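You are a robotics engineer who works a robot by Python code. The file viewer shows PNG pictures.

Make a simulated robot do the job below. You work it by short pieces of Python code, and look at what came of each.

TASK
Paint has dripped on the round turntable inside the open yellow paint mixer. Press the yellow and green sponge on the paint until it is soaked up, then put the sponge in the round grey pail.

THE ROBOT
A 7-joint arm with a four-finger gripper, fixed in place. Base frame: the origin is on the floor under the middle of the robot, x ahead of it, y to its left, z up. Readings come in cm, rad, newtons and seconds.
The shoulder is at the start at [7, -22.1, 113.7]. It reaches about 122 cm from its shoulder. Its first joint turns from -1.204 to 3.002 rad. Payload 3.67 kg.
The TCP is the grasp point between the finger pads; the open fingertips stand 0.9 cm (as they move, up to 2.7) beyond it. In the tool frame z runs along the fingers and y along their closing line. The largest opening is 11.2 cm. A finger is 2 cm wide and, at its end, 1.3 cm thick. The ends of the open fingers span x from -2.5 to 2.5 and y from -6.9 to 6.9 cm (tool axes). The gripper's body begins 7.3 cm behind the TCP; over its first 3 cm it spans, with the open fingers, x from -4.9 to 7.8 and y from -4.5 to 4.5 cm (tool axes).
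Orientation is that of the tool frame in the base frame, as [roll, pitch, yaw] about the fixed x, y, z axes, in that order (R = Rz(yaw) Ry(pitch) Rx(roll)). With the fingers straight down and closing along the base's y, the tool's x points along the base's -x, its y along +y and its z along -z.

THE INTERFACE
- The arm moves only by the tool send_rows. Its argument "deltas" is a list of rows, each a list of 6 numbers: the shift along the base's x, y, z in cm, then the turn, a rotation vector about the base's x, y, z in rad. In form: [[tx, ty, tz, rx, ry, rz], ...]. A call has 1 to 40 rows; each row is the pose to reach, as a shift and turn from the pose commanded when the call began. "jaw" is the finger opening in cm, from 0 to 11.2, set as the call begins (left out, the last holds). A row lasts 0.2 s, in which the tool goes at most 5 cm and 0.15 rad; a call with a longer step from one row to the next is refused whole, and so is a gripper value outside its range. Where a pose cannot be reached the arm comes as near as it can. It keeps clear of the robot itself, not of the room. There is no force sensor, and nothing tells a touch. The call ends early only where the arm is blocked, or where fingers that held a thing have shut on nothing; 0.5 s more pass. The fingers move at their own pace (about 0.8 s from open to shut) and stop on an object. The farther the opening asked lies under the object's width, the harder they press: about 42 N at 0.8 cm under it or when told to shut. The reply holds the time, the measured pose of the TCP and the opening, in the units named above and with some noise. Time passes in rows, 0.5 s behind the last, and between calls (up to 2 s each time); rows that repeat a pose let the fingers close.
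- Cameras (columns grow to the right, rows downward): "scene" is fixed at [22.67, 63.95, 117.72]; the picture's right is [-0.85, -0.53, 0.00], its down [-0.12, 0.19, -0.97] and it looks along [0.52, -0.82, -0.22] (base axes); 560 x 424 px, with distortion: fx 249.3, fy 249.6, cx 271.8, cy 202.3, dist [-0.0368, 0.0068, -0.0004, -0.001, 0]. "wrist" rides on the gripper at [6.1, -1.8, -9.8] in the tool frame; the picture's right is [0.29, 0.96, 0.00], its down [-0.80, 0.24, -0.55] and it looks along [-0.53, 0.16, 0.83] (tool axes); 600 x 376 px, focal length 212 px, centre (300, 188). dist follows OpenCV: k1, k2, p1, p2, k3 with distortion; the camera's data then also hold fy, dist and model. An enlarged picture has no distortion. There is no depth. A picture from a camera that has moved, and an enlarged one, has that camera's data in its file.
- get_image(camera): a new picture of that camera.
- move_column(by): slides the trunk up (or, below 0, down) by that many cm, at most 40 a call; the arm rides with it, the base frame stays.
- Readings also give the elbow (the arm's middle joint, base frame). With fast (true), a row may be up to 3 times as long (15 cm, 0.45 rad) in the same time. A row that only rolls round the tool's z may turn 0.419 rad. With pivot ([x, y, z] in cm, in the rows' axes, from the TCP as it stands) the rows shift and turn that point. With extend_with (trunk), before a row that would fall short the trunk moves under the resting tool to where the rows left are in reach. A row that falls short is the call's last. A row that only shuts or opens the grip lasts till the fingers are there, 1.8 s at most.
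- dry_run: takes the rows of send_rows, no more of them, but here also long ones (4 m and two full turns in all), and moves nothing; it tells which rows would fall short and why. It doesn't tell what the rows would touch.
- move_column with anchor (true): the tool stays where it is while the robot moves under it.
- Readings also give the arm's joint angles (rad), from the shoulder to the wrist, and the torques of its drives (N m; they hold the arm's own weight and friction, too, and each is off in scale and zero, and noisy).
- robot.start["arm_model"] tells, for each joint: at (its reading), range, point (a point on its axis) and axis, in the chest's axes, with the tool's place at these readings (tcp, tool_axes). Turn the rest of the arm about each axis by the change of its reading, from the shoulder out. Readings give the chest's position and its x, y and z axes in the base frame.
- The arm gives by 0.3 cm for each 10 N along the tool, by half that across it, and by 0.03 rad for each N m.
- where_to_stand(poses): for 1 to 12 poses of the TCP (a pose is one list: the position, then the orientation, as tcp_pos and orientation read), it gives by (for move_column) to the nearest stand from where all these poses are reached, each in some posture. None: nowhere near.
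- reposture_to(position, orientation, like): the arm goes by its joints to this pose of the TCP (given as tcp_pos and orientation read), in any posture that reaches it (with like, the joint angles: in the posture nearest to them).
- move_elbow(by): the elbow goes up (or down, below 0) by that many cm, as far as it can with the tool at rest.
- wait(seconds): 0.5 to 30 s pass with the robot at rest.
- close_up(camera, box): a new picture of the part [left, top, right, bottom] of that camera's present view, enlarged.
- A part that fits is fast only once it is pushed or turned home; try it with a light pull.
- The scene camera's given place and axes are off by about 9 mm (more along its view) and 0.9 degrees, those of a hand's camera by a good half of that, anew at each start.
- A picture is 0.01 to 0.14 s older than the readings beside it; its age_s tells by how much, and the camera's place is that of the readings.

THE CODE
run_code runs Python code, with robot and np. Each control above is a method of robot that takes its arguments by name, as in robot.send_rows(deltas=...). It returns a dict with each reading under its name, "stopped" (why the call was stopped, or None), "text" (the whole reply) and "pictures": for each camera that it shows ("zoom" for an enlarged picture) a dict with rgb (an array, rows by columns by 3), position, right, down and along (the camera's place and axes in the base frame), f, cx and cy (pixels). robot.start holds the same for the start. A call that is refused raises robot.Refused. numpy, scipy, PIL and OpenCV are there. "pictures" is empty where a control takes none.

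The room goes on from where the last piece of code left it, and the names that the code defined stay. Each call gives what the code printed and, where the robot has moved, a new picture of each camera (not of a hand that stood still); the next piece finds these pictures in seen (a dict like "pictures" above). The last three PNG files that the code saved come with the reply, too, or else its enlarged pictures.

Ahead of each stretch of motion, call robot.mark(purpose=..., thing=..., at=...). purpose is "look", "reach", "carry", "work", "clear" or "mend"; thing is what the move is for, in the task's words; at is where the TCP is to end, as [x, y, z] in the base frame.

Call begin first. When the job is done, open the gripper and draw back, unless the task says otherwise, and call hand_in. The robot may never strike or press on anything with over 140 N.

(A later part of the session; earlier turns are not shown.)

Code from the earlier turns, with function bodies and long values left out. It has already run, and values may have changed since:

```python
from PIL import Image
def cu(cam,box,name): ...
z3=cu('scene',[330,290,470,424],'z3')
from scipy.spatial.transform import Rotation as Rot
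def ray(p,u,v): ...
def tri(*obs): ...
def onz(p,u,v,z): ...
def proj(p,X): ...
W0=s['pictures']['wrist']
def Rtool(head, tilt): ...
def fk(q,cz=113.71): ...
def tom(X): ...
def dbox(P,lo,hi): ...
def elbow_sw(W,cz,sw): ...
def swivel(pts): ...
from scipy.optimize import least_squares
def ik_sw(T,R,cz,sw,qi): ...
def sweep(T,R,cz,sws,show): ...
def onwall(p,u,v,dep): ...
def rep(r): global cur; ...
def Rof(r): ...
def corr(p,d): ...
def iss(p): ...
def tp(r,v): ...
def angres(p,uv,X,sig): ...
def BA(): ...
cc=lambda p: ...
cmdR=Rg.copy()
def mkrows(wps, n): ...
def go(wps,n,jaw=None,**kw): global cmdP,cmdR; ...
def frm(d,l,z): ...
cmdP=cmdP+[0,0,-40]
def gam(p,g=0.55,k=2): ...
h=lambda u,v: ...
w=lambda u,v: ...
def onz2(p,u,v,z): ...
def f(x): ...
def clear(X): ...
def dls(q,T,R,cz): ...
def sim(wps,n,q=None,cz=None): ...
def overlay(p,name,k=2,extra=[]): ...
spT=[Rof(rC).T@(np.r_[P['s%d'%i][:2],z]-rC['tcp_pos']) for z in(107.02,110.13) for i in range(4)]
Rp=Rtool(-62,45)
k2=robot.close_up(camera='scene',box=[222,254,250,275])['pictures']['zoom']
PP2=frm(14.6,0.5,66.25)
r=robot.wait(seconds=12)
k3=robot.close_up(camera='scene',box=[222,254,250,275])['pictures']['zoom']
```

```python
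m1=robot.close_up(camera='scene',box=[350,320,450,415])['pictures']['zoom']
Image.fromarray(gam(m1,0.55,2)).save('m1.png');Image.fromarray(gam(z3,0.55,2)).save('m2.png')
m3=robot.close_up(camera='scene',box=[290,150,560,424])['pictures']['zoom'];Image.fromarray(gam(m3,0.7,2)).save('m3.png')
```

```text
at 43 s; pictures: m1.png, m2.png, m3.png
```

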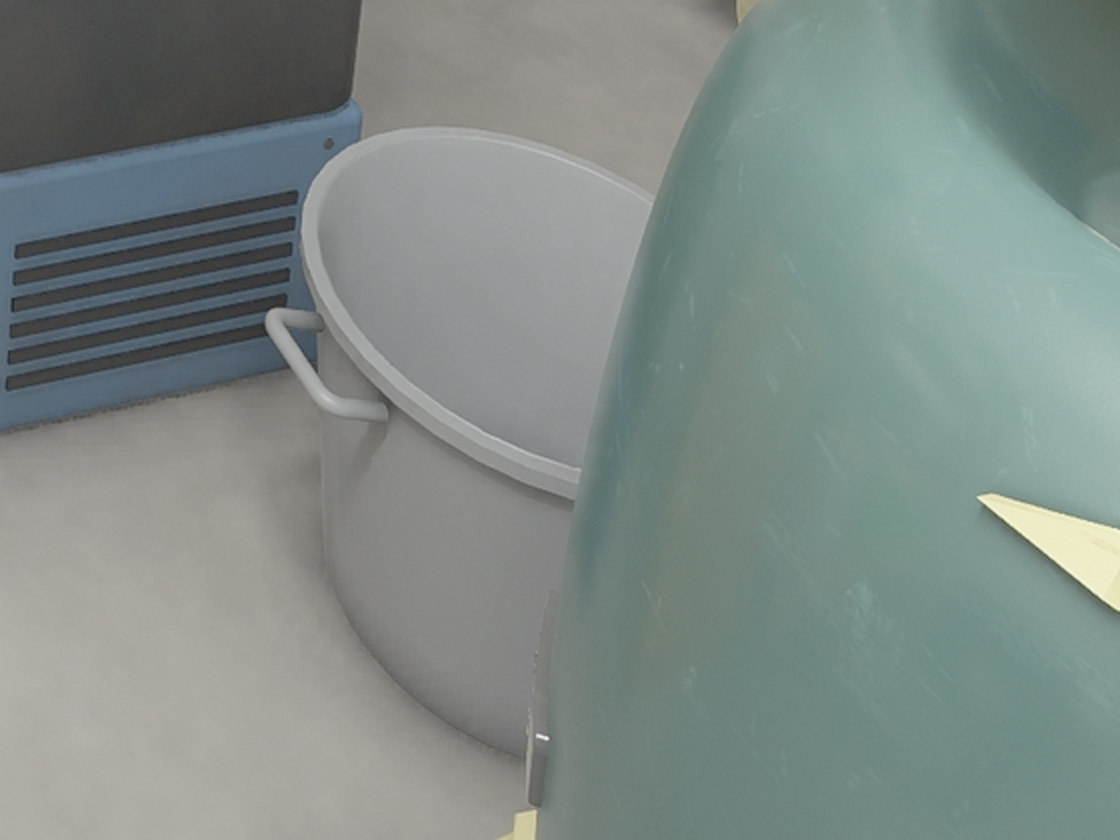

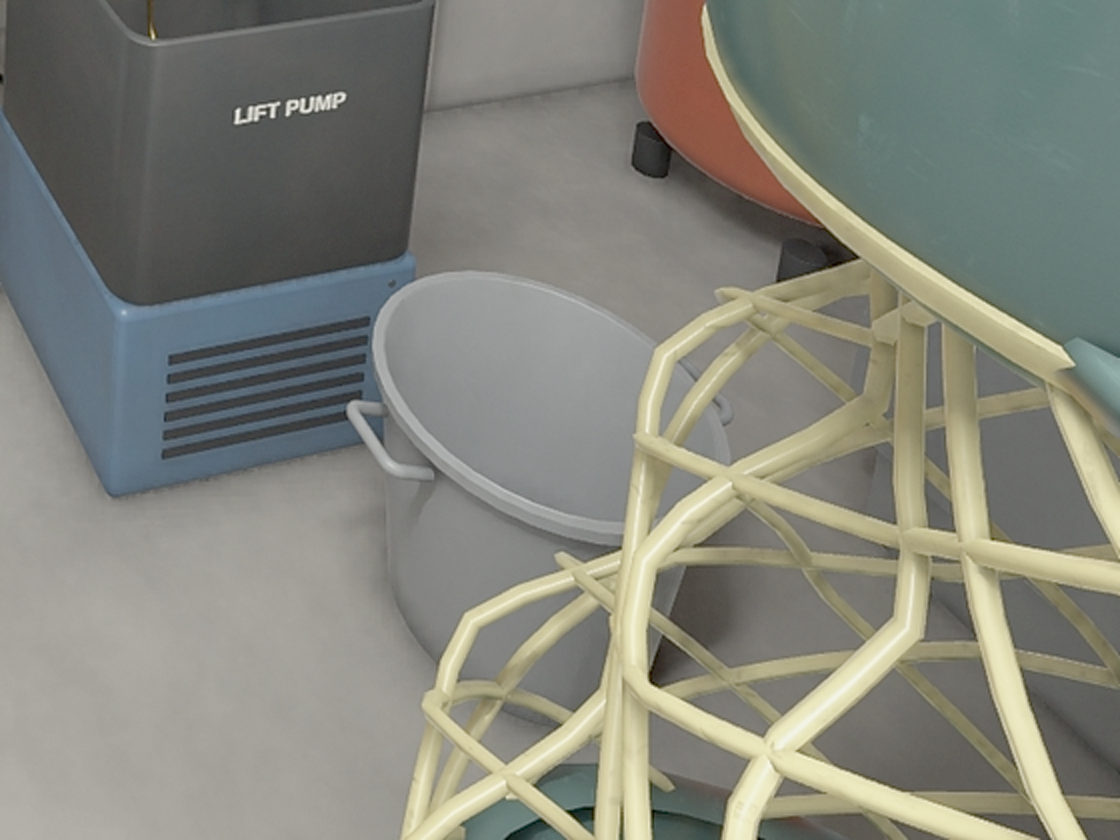

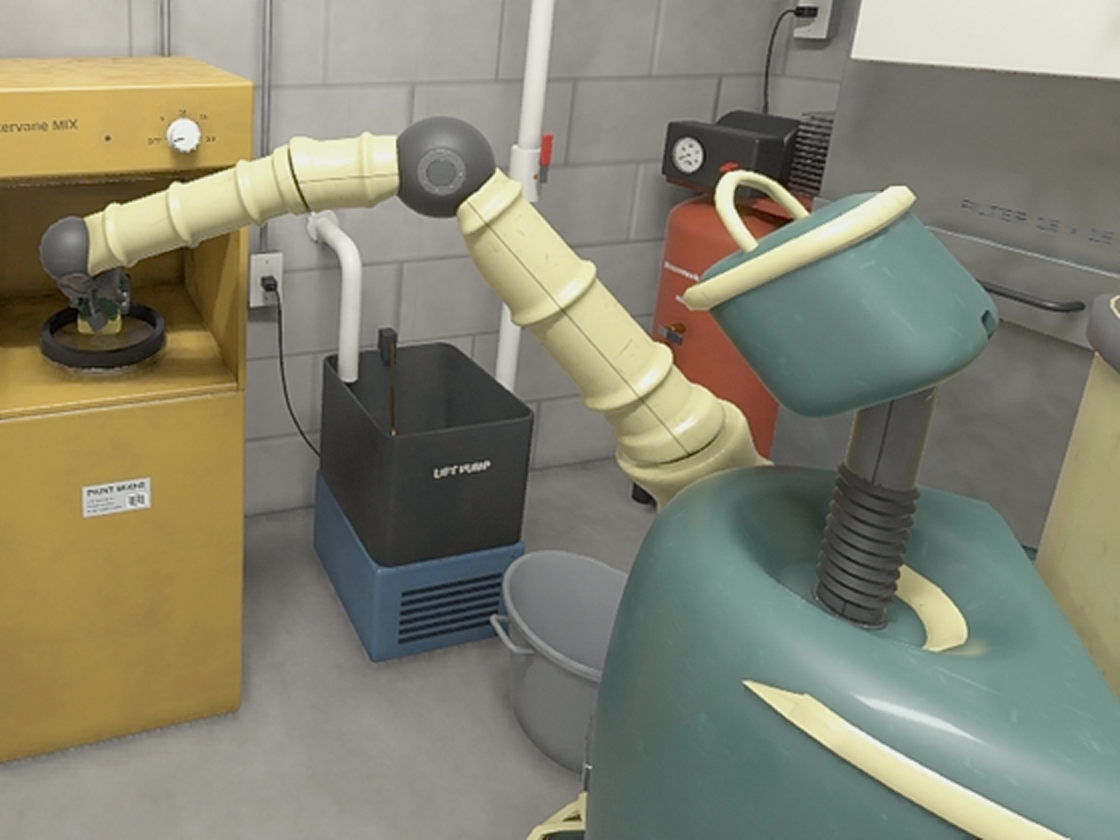

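```python
ob=[(m1,h(*uv),'t') for uv in[(303,225),(320,172),(360,141),(425,126),(500,133),(580,160),(650,195),(318,290),(365,360),(440,420),(510,459),(575,482)]]
ob+=[(z3,h(*uv),'t') for uv in[(729,455),(718,410),(620,533)]]
ob+=[(m1,h(*uv),'b') for uv in[(327,572),(345,615),(385,670),(440,720),(485,743),(523,757)]]+[(z3,h(*uv),'b') for uv in[(545,724),(651,678)]]
def f(x):
    return [np.linalg.norm(onz2(cc(p),*uv,x[2] if k=='t' else 0)[:2]-x[:2])-(x[3] if k=='t' else x[4]) for p,uv,k in ob]
r=least_squares(f,[24,-45,25,12,10]);pl=r.x;print(pl.round(2),np.round(r.fun,2))
print('pump',[onz(cc(m3),*h(*uv),46) for uv in[(392,436),(532,414),(440,343),(325,358)]],onz(cc(z3),*h(113,497),0))
print('compressor feet',onz(cc(z3),*h(652,176),0),onz(cc(z3),*h(800,290),0))
print('furnace/heater',onz(cc(m3),*h(1030,560),0),onz(cc(z3),*h(880,455),0),onz(cc(z3),*h(990,660),0))
print('robot foot',onz(cc(W0),333,10,0),onz(cc(W0),333,10,10))
```

```text
[ 21.63 -51.91  21.4   12.75   9.95] [-0.01  0.03  0.05  0.11  0.03 -0.21 -0.14  0.04  0.17 -0.01 -0.02 -0.08
 -0.08  0.26 -0.14 -0.13 -0.1  -0.02  0.18  0.02 -0.03 -0.06  0.12]
pump [array([ 53.08, -44.21,  46.  ]), array([ 34.18, -63.96,  46.  ]), array([ 55.15, -82.5 ,  46.  ]), array([ 73.28, -63.22,  46.  ])] [ 53.44 -43.65   0.  ]
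compressor feet [  13.6  -119.06    0.  ] [  -0.48 -106.8     0.  ]
furnace/heater [ -58.08 -142.98    0.  ] [ -5.85 -86.14   0.  ] [-11.6  -67.24   0.  ]
robot foot [26.98  7.69  0.  ] [28.41  6.93 10.  ]
at 43 s; pictures: none, as the robot has not moved
```

```python
def sim2(wps,n,q=None,cz=None,step=2):
    q=np.array(cur['joint angles']) if q is None else q;cz=cz or cur['chest position'][2]
    rows=mkrows(wps,n)
    print('max step',np.linalg.norm(np.diff(rows[:,:3],axis=0),axis=1).max(),np.linalg.norm(np.diff(rows[:,3:],axis=0),axis=1).max())
    for i,row in enumerate(rows):
        T=cmdP+row[:3];q=dls(q,T,Rot.from_rotvec(row[3:]).as_matrix()@cmdR,cz);pp=fk(q,cz)[2]
        c=clear(pp[5]+np.linspace(0,1,97)[:,None]*(pp[3]-pp[5]));c2=clear(T)
        if i%step==0 or i==n-1:print(T.round(0),'sw',round(swivel(pp)),q.round(2),pp[3].round(0),round(min(v.min() for v in c.values()),1),round(min(v.min() for v in c2.values()),1))
    print(robot.dry_run(deltas=rows.tolist())['text'])
    return q
out=[(frm(2,0.3,71.8),Rtool(-58,51)),(frm(-11,-3,71),Rtool(-58,45))]
wps=out+[([52,-17,60],Rtool(-70,25)),([34,-40,43],Rtool(-85,6)),([22.5,-53,32],Rtool(-90,3)),([21.6,-54.5,22],Rtool(-90,5)),([21.6,-55,8],Rtool(-90,8))]
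sim2(wps,40);
sim2(wps,40,cz=90,step=4);
```

```text
max step 3.957504239608735 0.05921407562092823
[ 93. -18.  71.] sw 6 [ 2.49 -0.09  0.28  1.31  2.05  1.2  -1.36] [ 41. -17. 100.] 8.6 10.4
[ 89. -14.  72.] sw 5 [ 2.56 -0.11  0.32  1.41  2.06  1.18 -1.32] [ 38. -15. 102.] 11.5 10.7
[ 84. -10.  72.] sw 4 [ 2.64 -0.14  0.38  1.53  2.1   1.19 -1.27] [ 35. -13. 104.] 16.3 10.8
[78. -5. 71.] sw 3 [ 2.72 -0.16  0.46  1.62  2.17  1.21 -1.22] [ 31. -12. 106.] 21.6 12.5
[72. -4. 71.] sw 4 [ 2.79 -0.13  0.52  1.74  2.23  1.2  -1.17] [ 28. -14. 108.] 24.7 15.5
[66. -6. 69.] sw 6 [ 2.86 -0.06  0.54  1.89  2.28  1.17 -1.12] [ 25. -17. 110.] 25.7 16.6
[61. -9. 66.] sw 8 [ 2.91  0.02  0.53  2.04  2.32  1.11 -1.05] [ 22. -21. 111.] 26.1 16.0
[ 55. -14.  62.] sw 11 [ 2.95  0.11  0.48  2.2   2.34  1.04 -1.  ] [ 20. -26. 111.] 26.1 16.8
[ 51. -18.  59.] sw 14 [ 2.99  0.19  0.42  2.33  2.33  0.96 -0.95] [ 18. -30. 111.] 25.4 19.3
[ 47. -23.  56.] sw 18 [ 3.03  0.27  0.31  2.44  2.28  0.88 -0.92] [ 16. -35. 111.] 25.9 22.7
[ 43. -28.  52.] sw 22 [ 3.06  0.35  0.16  2.54  2.21  0.8  -0.9 ] [ 14. -40. 109.] 27.8 26.7
[ 40. -33.  49.] sw 26 [ 3.1   0.44 -0.04  2.61  2.1   0.72 -0.91] [ 13. -44. 108.] 31.2 31.3
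[ 36. -38.  45.] sw 28 [ 3.14  0.5  -0.28  2.65  1.96  0.64 -0.93] [ 11. -48. 106.] 35.8 36.3
[ 32. -42.  41.] sw 27 [ 3.16  0.54 -0.53  2.67  1.8   0.56 -0.96] [  9. -50. 105.] 41.3 42.0
[ 27. -48.  38.] sw 24 [ 3.2   0.57 -0.82  2.66  1.64  0.47 -1.02] [  7. -52. 103.] 48.0 48.8
[ 23. -52.  34.] sw 21 [ 3.2   0.63 -1.02  2.62  1.44  0.39 -0.99] [  7. -55. 101.] 53.6 54.2
[ 22. -54.  29.] sw 24 [ 3.23  0.79 -1.13  2.57  1.14  0.46 -0.78] [  6. -61.  95.] 55.6 56.3
[ 22. -55.  21.] sw 28 [ 3.29  1.01 -1.22  2.52  0.88  0.61 -0.62] [  5. -68.  86.] 56.0 57.1
[ 22. -55.  14.] sw 31 [ 3.31  1.18 -1.29  2.44  0.71  0.7  -0.52] [  5. -72.  77.] 55.9 57.3
[ 22. -55.   9.] sw 31 [ 3.31  1.31 -1.33  2.36  0.6   0.75 -0.46] [  6. -73.  71.] 55.7 57.3
[ 22. -55.   8.] sw 31 [ 3.31  1.32 -1.34  2.35  0.59  0.76 -0.45] [  6. -73.  70.] 55.7 57.3
would fall short: row 21, 22, 23, 24, 25, 26, 27, 28, 29, 30, 31, 32, 33, 34, 35, 36, 37, 38, 39, 40 (row 21: joint 4 at its end (1 is at the shoulder); short by 1.8 cm and 0.017 rad; another posture of the arm reaches the last pose; with extend_with the robot looks for a place from which the rows are in reach)
max step 3.957504239608735 0.05921407562092823
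[ 93. -18.  71.] sw 1 [ 2.2  -0.19  0.15  1.43  1.91  0.96 -0.96] [ 50. -12. 117.] 5.2 10.4
[ 84. -10.  72.] sw -1 [ 2.34 -0.29  0.25  1.65  1.93  0.93 -0.83] [ 45.  -6. 122.] 15.1 10.8
[72. -4. 71.] sw 1 [ 2.47 -0.31  0.4   1.87  2.    0.9  -0.71] [ 40.  -5. 126.] 23.6 15.5
[61. -9. 66.] sw 3 [ 2.51 -0.24  0.39  2.15  1.97  0.7  -0.51] [ 39.  -8. 129.] 24.3 16.0
[ 51. -18.  59.] sw -5 [ 2.47 -0.27  0.19  2.39  1.68  0.33 -0.13] [ 41.  -8. 127.] 24.9 19.3
[ 43. -28.  52.] sw 8 [2.28 0.12 0.05 2.51 0.89 0.47 0.45] [ 49. -28. 121.] 21.5 26.7
[ 36. -38.  45.] sw 12 [ 2.16  0.55 -0.14  2.5   0.52  0.56  0.45] [ 46. -50. 111.] 34.4 36.3
[ 27. -48.  38.] sw 6 [ 2.14  0.89 -0.38  2.4   0.23  0.54  0.39] [ 35. -63. 104.] 48.0 48.8
[ 22. -54.  29.] sw 3 [ 1.97  1.12 -0.34  2.2   0.11  0.52  0.33] [ 28. -69.  95.] 55.6 56.3
[ 22. -55.  14.] sw 1 [1.33 1.12 0.22 1.92 0.1  0.56 0.35] [ 29. -69.  81.] 55.9 57.3
[ 22. -55.   8.] sw -3 [1.13 1.03 0.36 1.78 0.08 0.56 0.44] [ 31. -66.  75.] 55.7 57.3
would fall short: row 21, 22, 23, 24, 25, 26, 27, 28, 29, 30, 31, 32, 33, 34, 35, 36, 37, 38, 39, 40 (row 21: joint 4 at its end (1 is at the shoulder); short by 1.8 cm and 0.017 rad; another posture of the arm reaches the last pose; with extend_with the robot looks for a place from which the rows are in reach)
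at 43 s; pictures: scene, wrist
```

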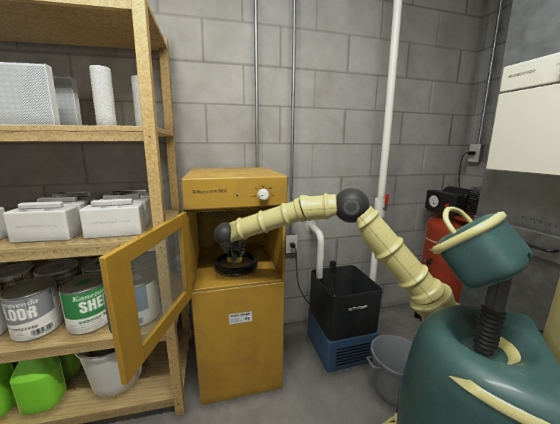

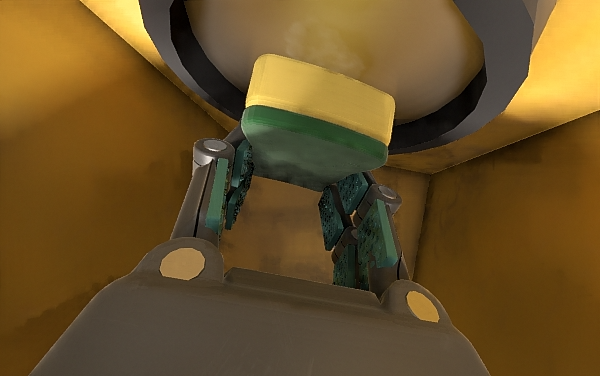

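```python
wps=out+[([60,-9.5,66],Rtool(-65,33))]
qq=sim2(wps,14)
robot.mark(purpose='carry',thing='yellow and green sponge',at=[60,-9.5,66])
rL=go(wps,14)
n1=cu('scene',[205,240,270,285],'n1')
```

```text
max step 3.9275934002673663 0.06413538800179375
[ 93. -18.  71.] sw 6 [ 2.49 -0.09  0.28  1.31  2.05  1.2  -1.36] [ 41. -17. 100.] 8.6 10.4
[ 89. -14.  72.] sw 5 [ 2.56 -0.11  0.32  1.42  2.06  1.18 -1.32] [ 38. -15. 102.] 11.6 10.7
[84. -9. 72.] sw 4 [ 2.64 -0.14  0.38  1.53  2.1   1.19 -1.26] [ 34. -13. 104.] 16.5 10.8
[78. -5. 71.] sw 3 [ 2.72 -0.16  0.46  1.62  2.17  1.21 -1.21] [ 31. -12. 106.] 21.8 12.6
[72. -4. 71.] sw 4 [ 2.8  -0.13  0.52  1.75  2.23  1.2  -1.17] [ 27. -14. 108.] 24.8 15.7
[66. -5. 69.] sw 6 [ 2.86 -0.06  0.55  1.89  2.3   1.17 -1.1 ] [ 24. -17. 110.] 26.1 17.2
[61. -9. 66.] sw 8 [ 2.91  0.01  0.54  2.03  2.34  1.13 -1.05] [ 22. -21. 111.] 26.1 16.4
[ 60. -10.  66.] sw 8 [ 2.92  0.02  0.53  2.05  2.34  1.13 -1.05] [ 22. -22. 111.] 26.1 16.4
every row is in reach
stopped None
time: 46.0
tcp_pos: [59.94, -9.64, 65.92]
orientation: [3.136, 0.578, 2.009]
gripper_width: 5.3
joint angles: [2.751, 0.251, 0.75, 2.049, 2.11, 1.363, -0.855]
joint torques: [28.29, -1.1, 5.96, -10.0, -0.53, 0.88, -0.14]
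elbow: [28.89, -32.7, 106.77]
joints allow a turn about the tool's z of: [4.014, -2.269]
trunk travel left (down, up): [-5.5, 78.5]
chest position: [-0.03, 0.01, 60.78]
chest axes: [[1.0, 0.0001, -0.0002], [-0.0001, 1.0, 0.0001], [0.0002, -0.0001, 1.0]]
swivel 27.9 {'head': 24.2, 'R': 26.4, 'L': 42.3, 'base': 36.4, 'knob': 25.0, 'door': 38.3}
n1 (420, 560, 3) {'position': array([ 22.67,  63.95, 117.72]), 'right': array([-0.8462, -0.5328,  0.    ]), 'down': array([-0.1193,  0.1894, -0.9746]), 'along': array([ 0.5193, -0.8248, -0.2238]), 'f': 2134.3, 'cx': 575.1, 'cy': -307.1, 'age_s': 0.11}
at 46 s; pictures: scene, wrist, n1.png
```

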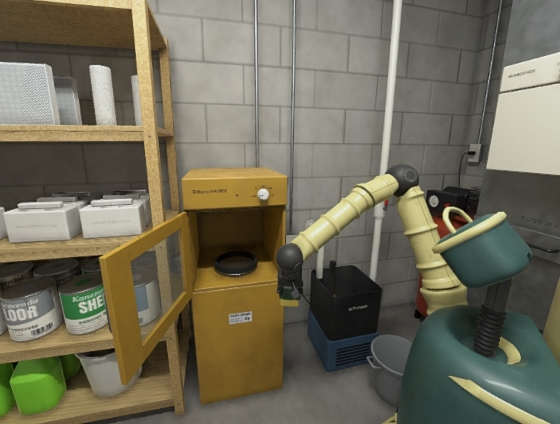

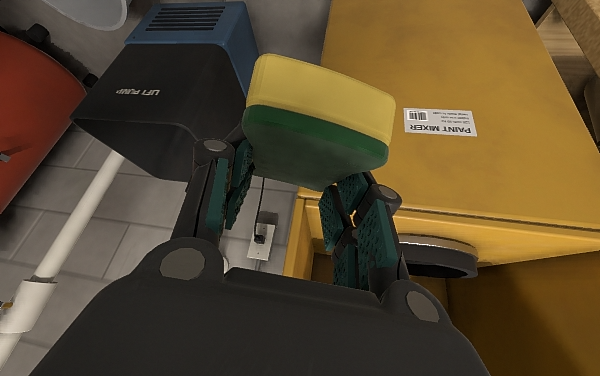

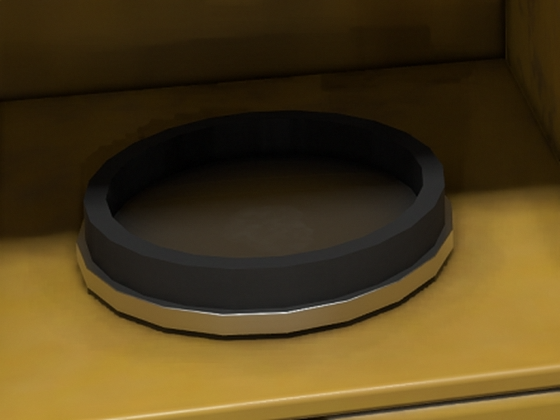

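```python
WL=robot.get_image(camera='wrist')['pictures']['wrist']
robot.mark(purpose='carry',thing='yellow and green sponge',at=[23,-52,36])
r=robot.move_column(by=40,anchor=True);rep(r)
wps=[([45,-23,57],Rtool(-75,18)),([30,-40,46],Rtool(-87,4)),([23.5,-51,36],Rtool(-90,2))]
sim2(wps,18);
```

```text
stopped None
time: 52.2
tcp_pos: [59.98, -9.77, 65.89]
orientation: [3.138, 0.576, 2.009]
gripper_width: 5.3
joint angles: [2.204, -0.054, 0.485, 2.115, 1.606, 0.927, -0.211]
joint torques: [40.16, 3.42, 4.24, -1.05, 0.03, 1.21, -0.16]
elbow: [50.66, -17.43, 128.54]
trunk travel left (down, up): [-45.5, 38.5]
chest position: [0.02, -0.06, 100.49]
chest axes: [[1.0, 0.0, -0.0002], [0.0, 1.0, 0.0002], [0.0002, -0.0002, 1.0]]
swivel 21.3 {'head': 19.2, 'R': 24.3, 'L': 42.2, 'base': 36.2, 'knob': 19.9, 'door': 38.2}
max step 4.1028270806152225 0.06137189733288947
[ 59. -10.  66.] sw 22 [ 2.2  -0.05  0.48  2.13  1.6   0.92 -0.2 ] [ 51. -18. 129.] 19.1 16.4
[ 55. -14.  63.] sw 22 [ 2.18  0.02  0.43  2.23  1.48  0.83 -0.06] [ 52. -22. 128.] 17.7 17.4
[ 49. -19.  60.] sw 22 [2.13 0.12 0.34 2.34 1.27 0.76 0.13] [ 53. -27. 125.] 17.1 20.6
[ 44. -24.  56.] sw 24 [2.06 0.27 0.25 2.42 1.   0.76 0.3 ] [ 53. -35. 121.] 19.6 25.5
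[ 39. -29.  53.] sw 24 [1.99 0.47 0.15 2.46 0.74 0.77 0.39] [ 51. -45. 116.] 27.0 31.3
[ 34. -35.  49.] sw 22 [1.95 0.69 0.02 2.46 0.52 0.74 0.4 ] [ 46. -55. 112.] 36.0 37.4
[ 30. -41.  46.] sw 16 [ 1.93  0.87 -0.09  2.4   0.35  0.68  0.37] [ 40. -62. 109.] 42.9 43.3
[ 26. -46.  41.] sw 10 [ 1.88  1.01 -0.16  2.29  0.23  0.61  0.35] [ 34. -66. 105.] 48.5 48.9
[ 24. -50.  37.] sw 6 [ 1.81  1.1  -0.15  2.18  0.15  0.54  0.33] [ 30. -69. 102.] 52.7 53.1
[ 23. -51.  36.] sw 5 [ 1.79  1.11 -0.14  2.17  0.14  0.53  0.33] [ 30. -69. 102.] 53.2 53.6
every row is in reach
at 52 s; pictures: scene, wrist
```

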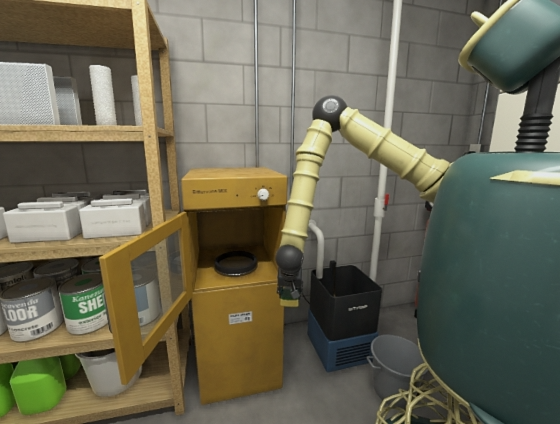

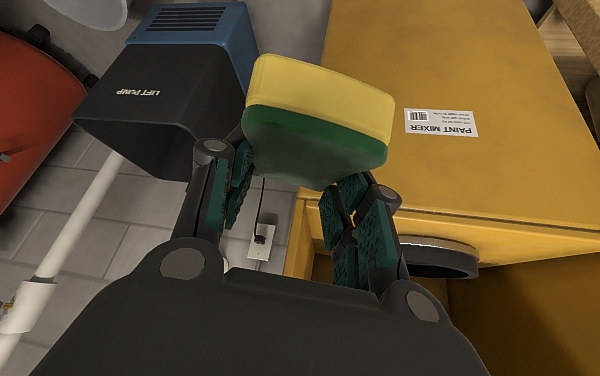

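```python
ob+=[(WL,uv,'t') for uv in[(127.5,5),(126,18),(119,27),(105,29.5),(80,19),(58,4)]]
r=least_squares(f,pl);print(r.x.round(2),np.round(r.fun[-6:],2))
robot.mark(purpose='carry',thing='yellow and green sponge',at=[22.5,-51,36])
wps=[([45,-23,57],Rtool(-75,18)),([30,-40,46],Rtool(-87,5)),([22.5,-51,36],Rtool(-90,4))]
rM=go(wps,18)
WM=robot.get_image(camera='wrist')['pictures']['wrist'];Image.fromarray(gam(WM,0.7,2)).save('wm.png')
```

```text
[ 21.65 -51.56  21.39  12.52   9.7 ] [ 0.26 -0.   -0.11 -0.15 -1.14 -2.08]
stopped None
time: 56.3
tcp_pos: [22.48, -51.3, 35.91]
orientation: [-3.134, 0.069, 1.577]
gripper_width: 5.3
joint angles: [1.768, 1.114, -0.131, 2.173, 0.15, 0.581, 0.319]
joint torques: [17.38, -10.99, -1.14, 9.21, 0.19, 0.35, -0.03]
elbow: [29.73, -68.9, 101.74]
joints allow a turn about the tool's z of: [3.316, -4.887]
trunk travel left (down, up): [-45.5, 38.5]
chest position: [0.01, -0.06, 100.76]
chest axes: [[1.0, -0.0001, 0.0], [0.0001, 1.0, 0.0007], [0.0, -0.0007, 1.0]]
swivel 4.5 {'head': 57.7, 'R': 53.8, 'L': 91.7, 'base': 53.7, 'knob': 66.3, 'door': 91.3}
at 56 s; pictures: scene, wrist, wm.png
```

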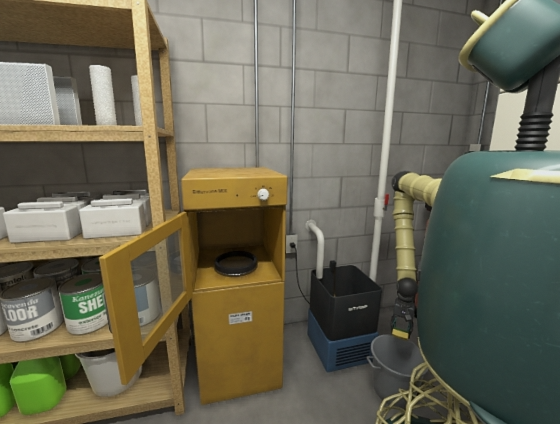

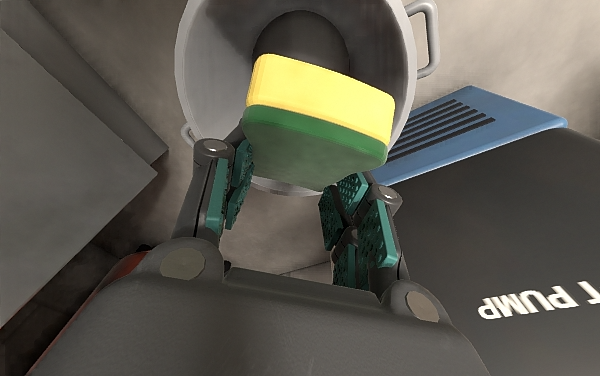

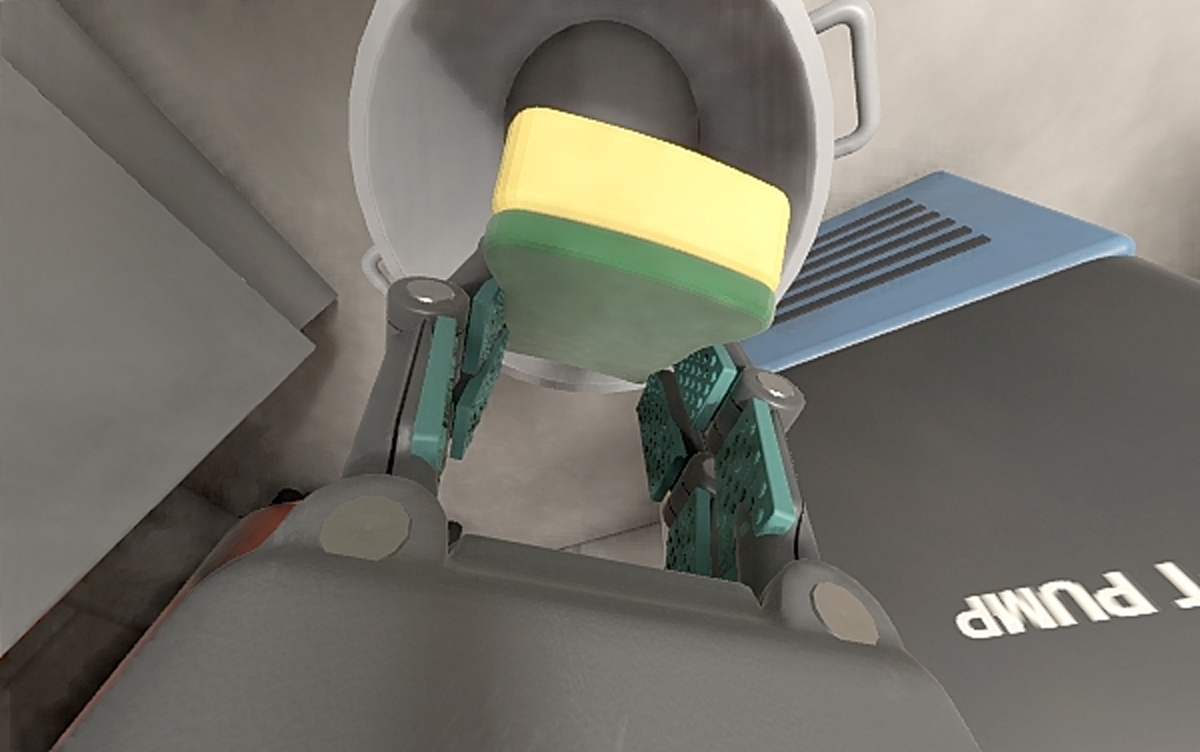

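```python
ob=ob[:-6]+[(WM,h(*uv),'t') for uv in[(375,5),(350,90),(352,170),(375,250),(510,378),(590,392),(808,255),(832,160),(830,80),(805,5)]]
ob+=[(WM,h(*uv),'i') for uv in[(505,105),(520,68),(555,33),(605,19),(650,33),(685,72),(699,125)]]
def f(x):
    return [np.linalg.norm(onz2(cc(p),*uv,{'t':x[2],'b':0,'i':0.6}[k])[:2]-x[:2])-x[{'t':3,'b':4,'i':5}[k]] for p,uv,k in ob]
r=least_squares(f,list(pl)+[9]);pl2=r.x;print(pl2.round(2),np.round(r.fun,2))
print('furnace corner',onz(cc(WM),*h(337,299),0),onz(cc(WM),*h(316,347),8))
Rd=Rtool(-90,10)
body=np.array(spT+[[9.3,-1.8,-11.6],[8.5,-4,-11.6],[8.5,0,-11.6],[-4.9,4.5,-8],[-4.9,-4.5,-8],[2.8,6.9,-2],[2.8,-6.9,-2],[-2.8,6.9,-2],[-2.8,-6.9,-2],[4.6,0,-22]])
Td=np.array([pl2[0],pl2[1]-3.0,7.6])
for b in body@Rd.T+Td:
    rin=pl2[5]+(pl2[3]-1.0-pl2[5])*b[2]/pl2[2];print(b.round(1),round(rin-np.linalg.norm(b[:2]-pl2[:2]),1))
wps=[(Td+[0,0.3,19],Rtool(-90,7)),(Td,Rd)]
sim2(wps,11);
```

```text
[ 21.72 -51.24  21.96  12.67   9.46   9.37] [-0.1  -0.06 -0.03  0.06  0.01 -0.19 -0.09 -0.04  0.11 -0.04 -0.02 -0.06
  0.02  0.35 -0.09  0.02 -0.09 -0.14  0.   -0.15 -0.16 -0.16  0.68 -0.08
 -0.1  -0.14 -0.01  0.04 -0.17  0.16  0.09  0.18  0.19 -0.13 -0.12 -0.07
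  0.07  0.14  0.1  -0.  ]
furnace corner [ -4.02 -76.58   0.  ] [ -2.29 -77.84   8.  ]
[ 18.5 -55.6   1.6] 4.1
[ 25.  -55.5   1.7] 4.1
[ 18.5 -48.    6.9] 5.5
[ 24.9 -48.    7. ] 5.5
[ 18.5 -57.4   4.2] 2.9
[ 25.  -57.3   4.2] 2.9
[ 18.5 -49.8   9.5] 6.8
[ 24.9 -49.7   9.5] 6.8
[ 19.9 -43.1  17.4] 2.8
[ 17.7 -43.9  17.5] 2.8
[ 21.7 -43.9  17.5] 3.8
[ 26.2 -57.7  16.3] 3.2
[ 17.2 -57.7  16.3] 3.2
[ 28.6 -51.1   9.1] 3.4
[ 14.8 -51.1   9.1] 3.4
[ 28.6 -56.7  10.1] 1.7
[ 14.8 -56.7  10.1] 1.7
[ 21.7 -45.9  28.5] 7.0
max step 3.3804954245725356 0.018410202940076156
[ 22. -51.  35.] sw 5 [ 1.73  1.12 -0.1   2.16  0.14  0.59  0.32] [ 29. -69. 101.] 53.9 54.7
[ 22. -53.  30.] sw 2 [1.52 1.13 0.06 2.04 0.12 0.59 0.34] [ 29. -69.  96.] 55.0 56.2
[ 22. -54.  24.] sw -1 [1.28 1.07 0.24 1.9  0.09 0.59 0.41] [ 31. -67.  90.] 55.2 56.7
[ 22. -54.  17.] sw -5 [1.09 0.98 0.36 1.75 0.08 0.58 0.49] [ 32. -65.  84.] 54.5 56.8
[ 22. -54.  10.] sw -8 [0.94 0.88 0.45 1.58 0.07 0.54 0.55] [ 33. -61.  78.] 52.9 56.8
[ 22. -54.   8.] sw -10 [0.88 0.84 0.48 1.5  0.07 0.51 0.58] [ 33. -60.  75.] 52.0 56.8
every row is in reach
at 56 s; pictures: scene, wrist
```

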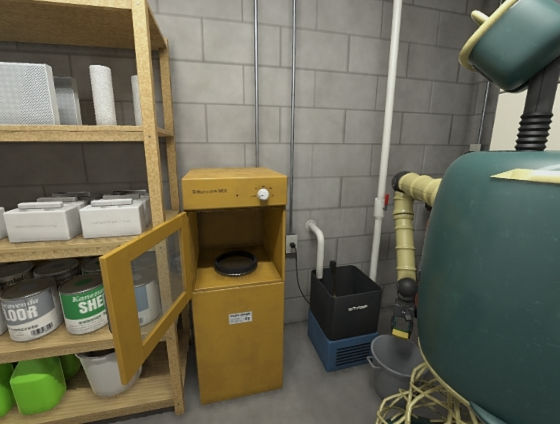

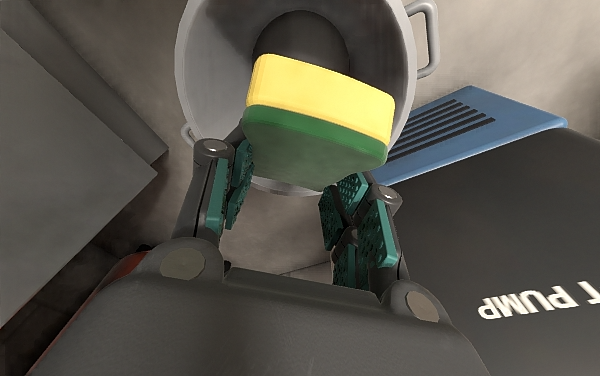

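```python
Td=np.array([21.8,-54.2,7.4])
robot.mark(purpose='carry',thing='yellow and green sponge',at=Td.tolist())
rN=go([(Td+[0,0.3,19],Rtool(-90,7)),(Td,Rd)],11)
```

```text
stopped None
time: 58.9
tcp_pos: [21.82, -54.32, 7.21]
orientation: [3.139, 0.17, 1.568]
gripper_width: 5.3
joint angles: [0.88, 0.833, 0.466, 1.492, 0.058, 0.503, 0.602]
joint torques: [18.81, 17.63, -3.81, 7.22, 0.1, 0.48, -0.1]
elbow: [32.66, -59.53, 74.89]
joints allow a turn about the tool's z of: [3.84, -4.189]
trunk travel left (down, up): [-45.5, 38.5]
chest position: [0.02, -0.05, 100.76]
chest axes: [[1.0, 0.0, -0.0001], [0.0, 1.0, 0.0006], [0.0001, -0.0006, 1.0]]
swivel -10.5 {'head': 54.6, 'R': 51.6, 'L': 90.3, 'base': 52.1, 'knob': 63.5, 'door': 90.3}
at 59 s; pictures: scene, wrist
```

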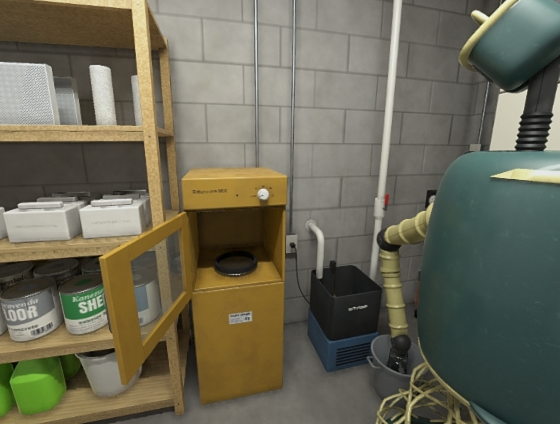

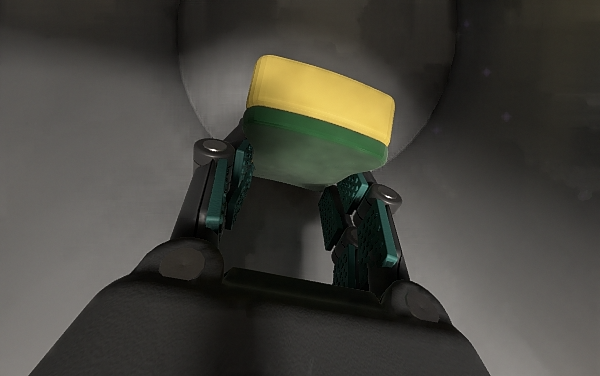

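```python
Tu=np.array([22.5,-52.0,44.0])
robot.mark(purpose='clear',thing='yellow and green sponge',at=Tu.tolist())
r=robot.send_rows(deltas=[[0]*6],jaw=9.0);print(r['gripper_width'],r['stopped'])
rO=go([(Td+[0,0.3,19],Rtool(-90,8)),(Tu,Rtool(-90,5))],12)
p1=cu('wrist',[190,0,420,170],'p1');p2=cu('scene',[170,150,310,300],'p2');p3=cu('scene',[330,290,470,424],'p3')
```

```text
8.94 None
stopped None
time: 62.6
tcp_pos: [22.3, -52.2, 43.85]
orientation: [-3.139, 0.086, 1.572]
gripper_width: 8.94
joint angles: [2.047, 0.993, -0.424, 2.313, 0.059, 0.562, 0.468]
joint torques: [18.48, -20.4, -2.1, 8.67, 0.21, 0.2, -0.1]
elbow: [32.62, -66.66, 110.22]
joints allow a turn about the tool's z of: [3.316, -5.061]
trunk travel left (down, up): [-45.5, 38.5]
chest position: [-0.06, -0.11, 100.7]
chest axes: [[1.0, -0.0001, -0.0004], [0.0001, 1.0, 0.0008], [0.0004, -0.0008, 1.0]]
swivel -1.3 {'head': 54.8, 'R': 54.1, 'L': 92.1, 'base': 54.3, 'knob': 63.0, 'door': 91.7}
p1 (376, 600, 3) {'position': array([ 20.46, -45.24,  53.03]), 'right': array([ 0.9563,  0.2906, -0.0314]), 'down': array([ 0.2469, -0.7452,  0.6195]), 'along': array([ 0.1566, -0.6002, -0.7844]), 'f': 470.0, 'cx': 288.9, 'cy': 415.8, 'age_s': 0.031}
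p2 (420, 560, 3) {'position': array([ 22.67,  63.95, 117.72]), 'right': array([-0.8462, -0.5328,  0.    ]), 'down': array([-0.1193,  0.1894, -0.9746]), 'along': array([ 0.5193, -0.8248, -0.2238]), 'f': 692.6, 'cx': 369.3, 'cy': 145.8, 'age_s': 0.104}
p3 (420, 560, 3) {'position': array([ 22.67,  63.95, 117.72]), 'right': array([-0.8462, -0.5328,  0.    ]), 'down': array([-0.1193,  0.1894, -0.9746]), 'along': array([ 0.5193, -0.8248, -0.2238]), 'f': 730.4, 'cx': -110.0, 'cy': -258.6, 'age_s': 0.104}
at 63 s; pictures: scene, wrist, p1.png, p2.png, p3.png
```

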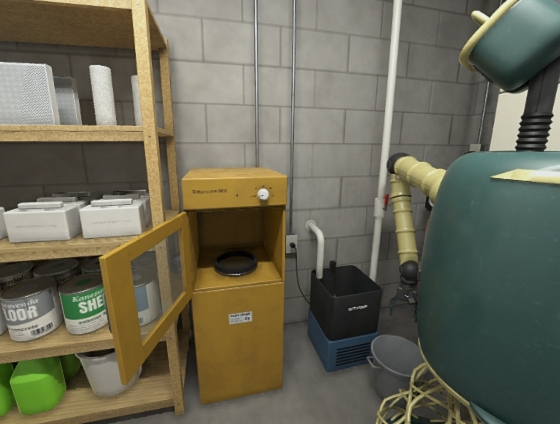

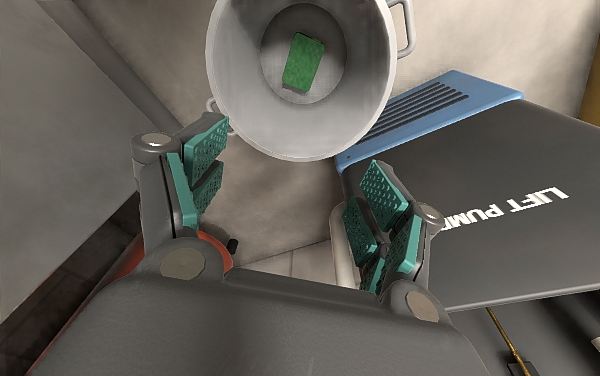

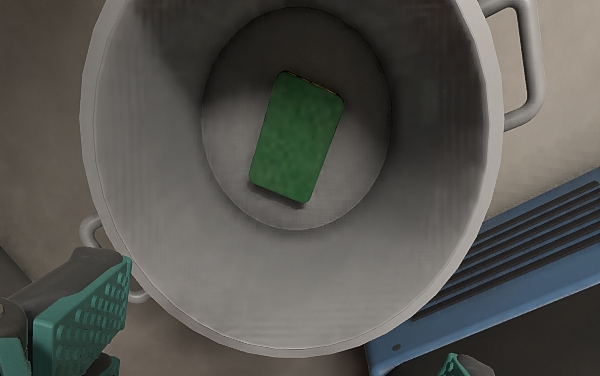

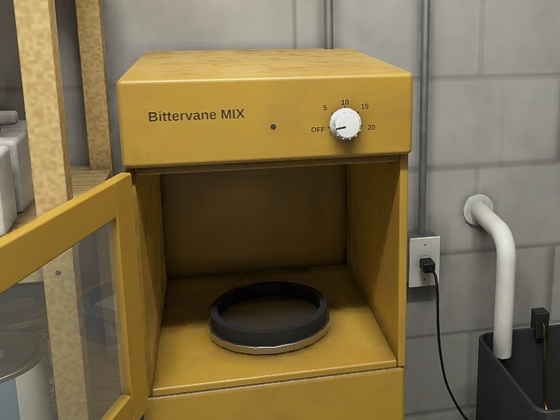

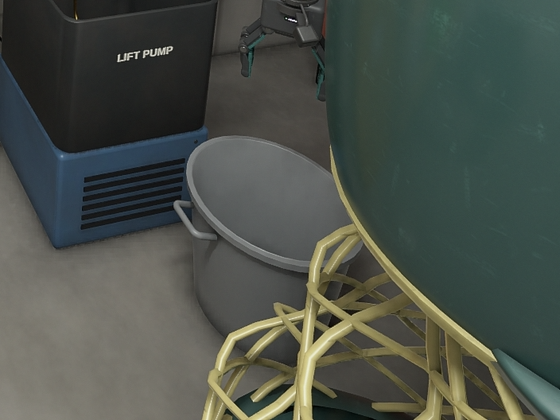

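Request:
hand_in()

```text
Handed in.
```

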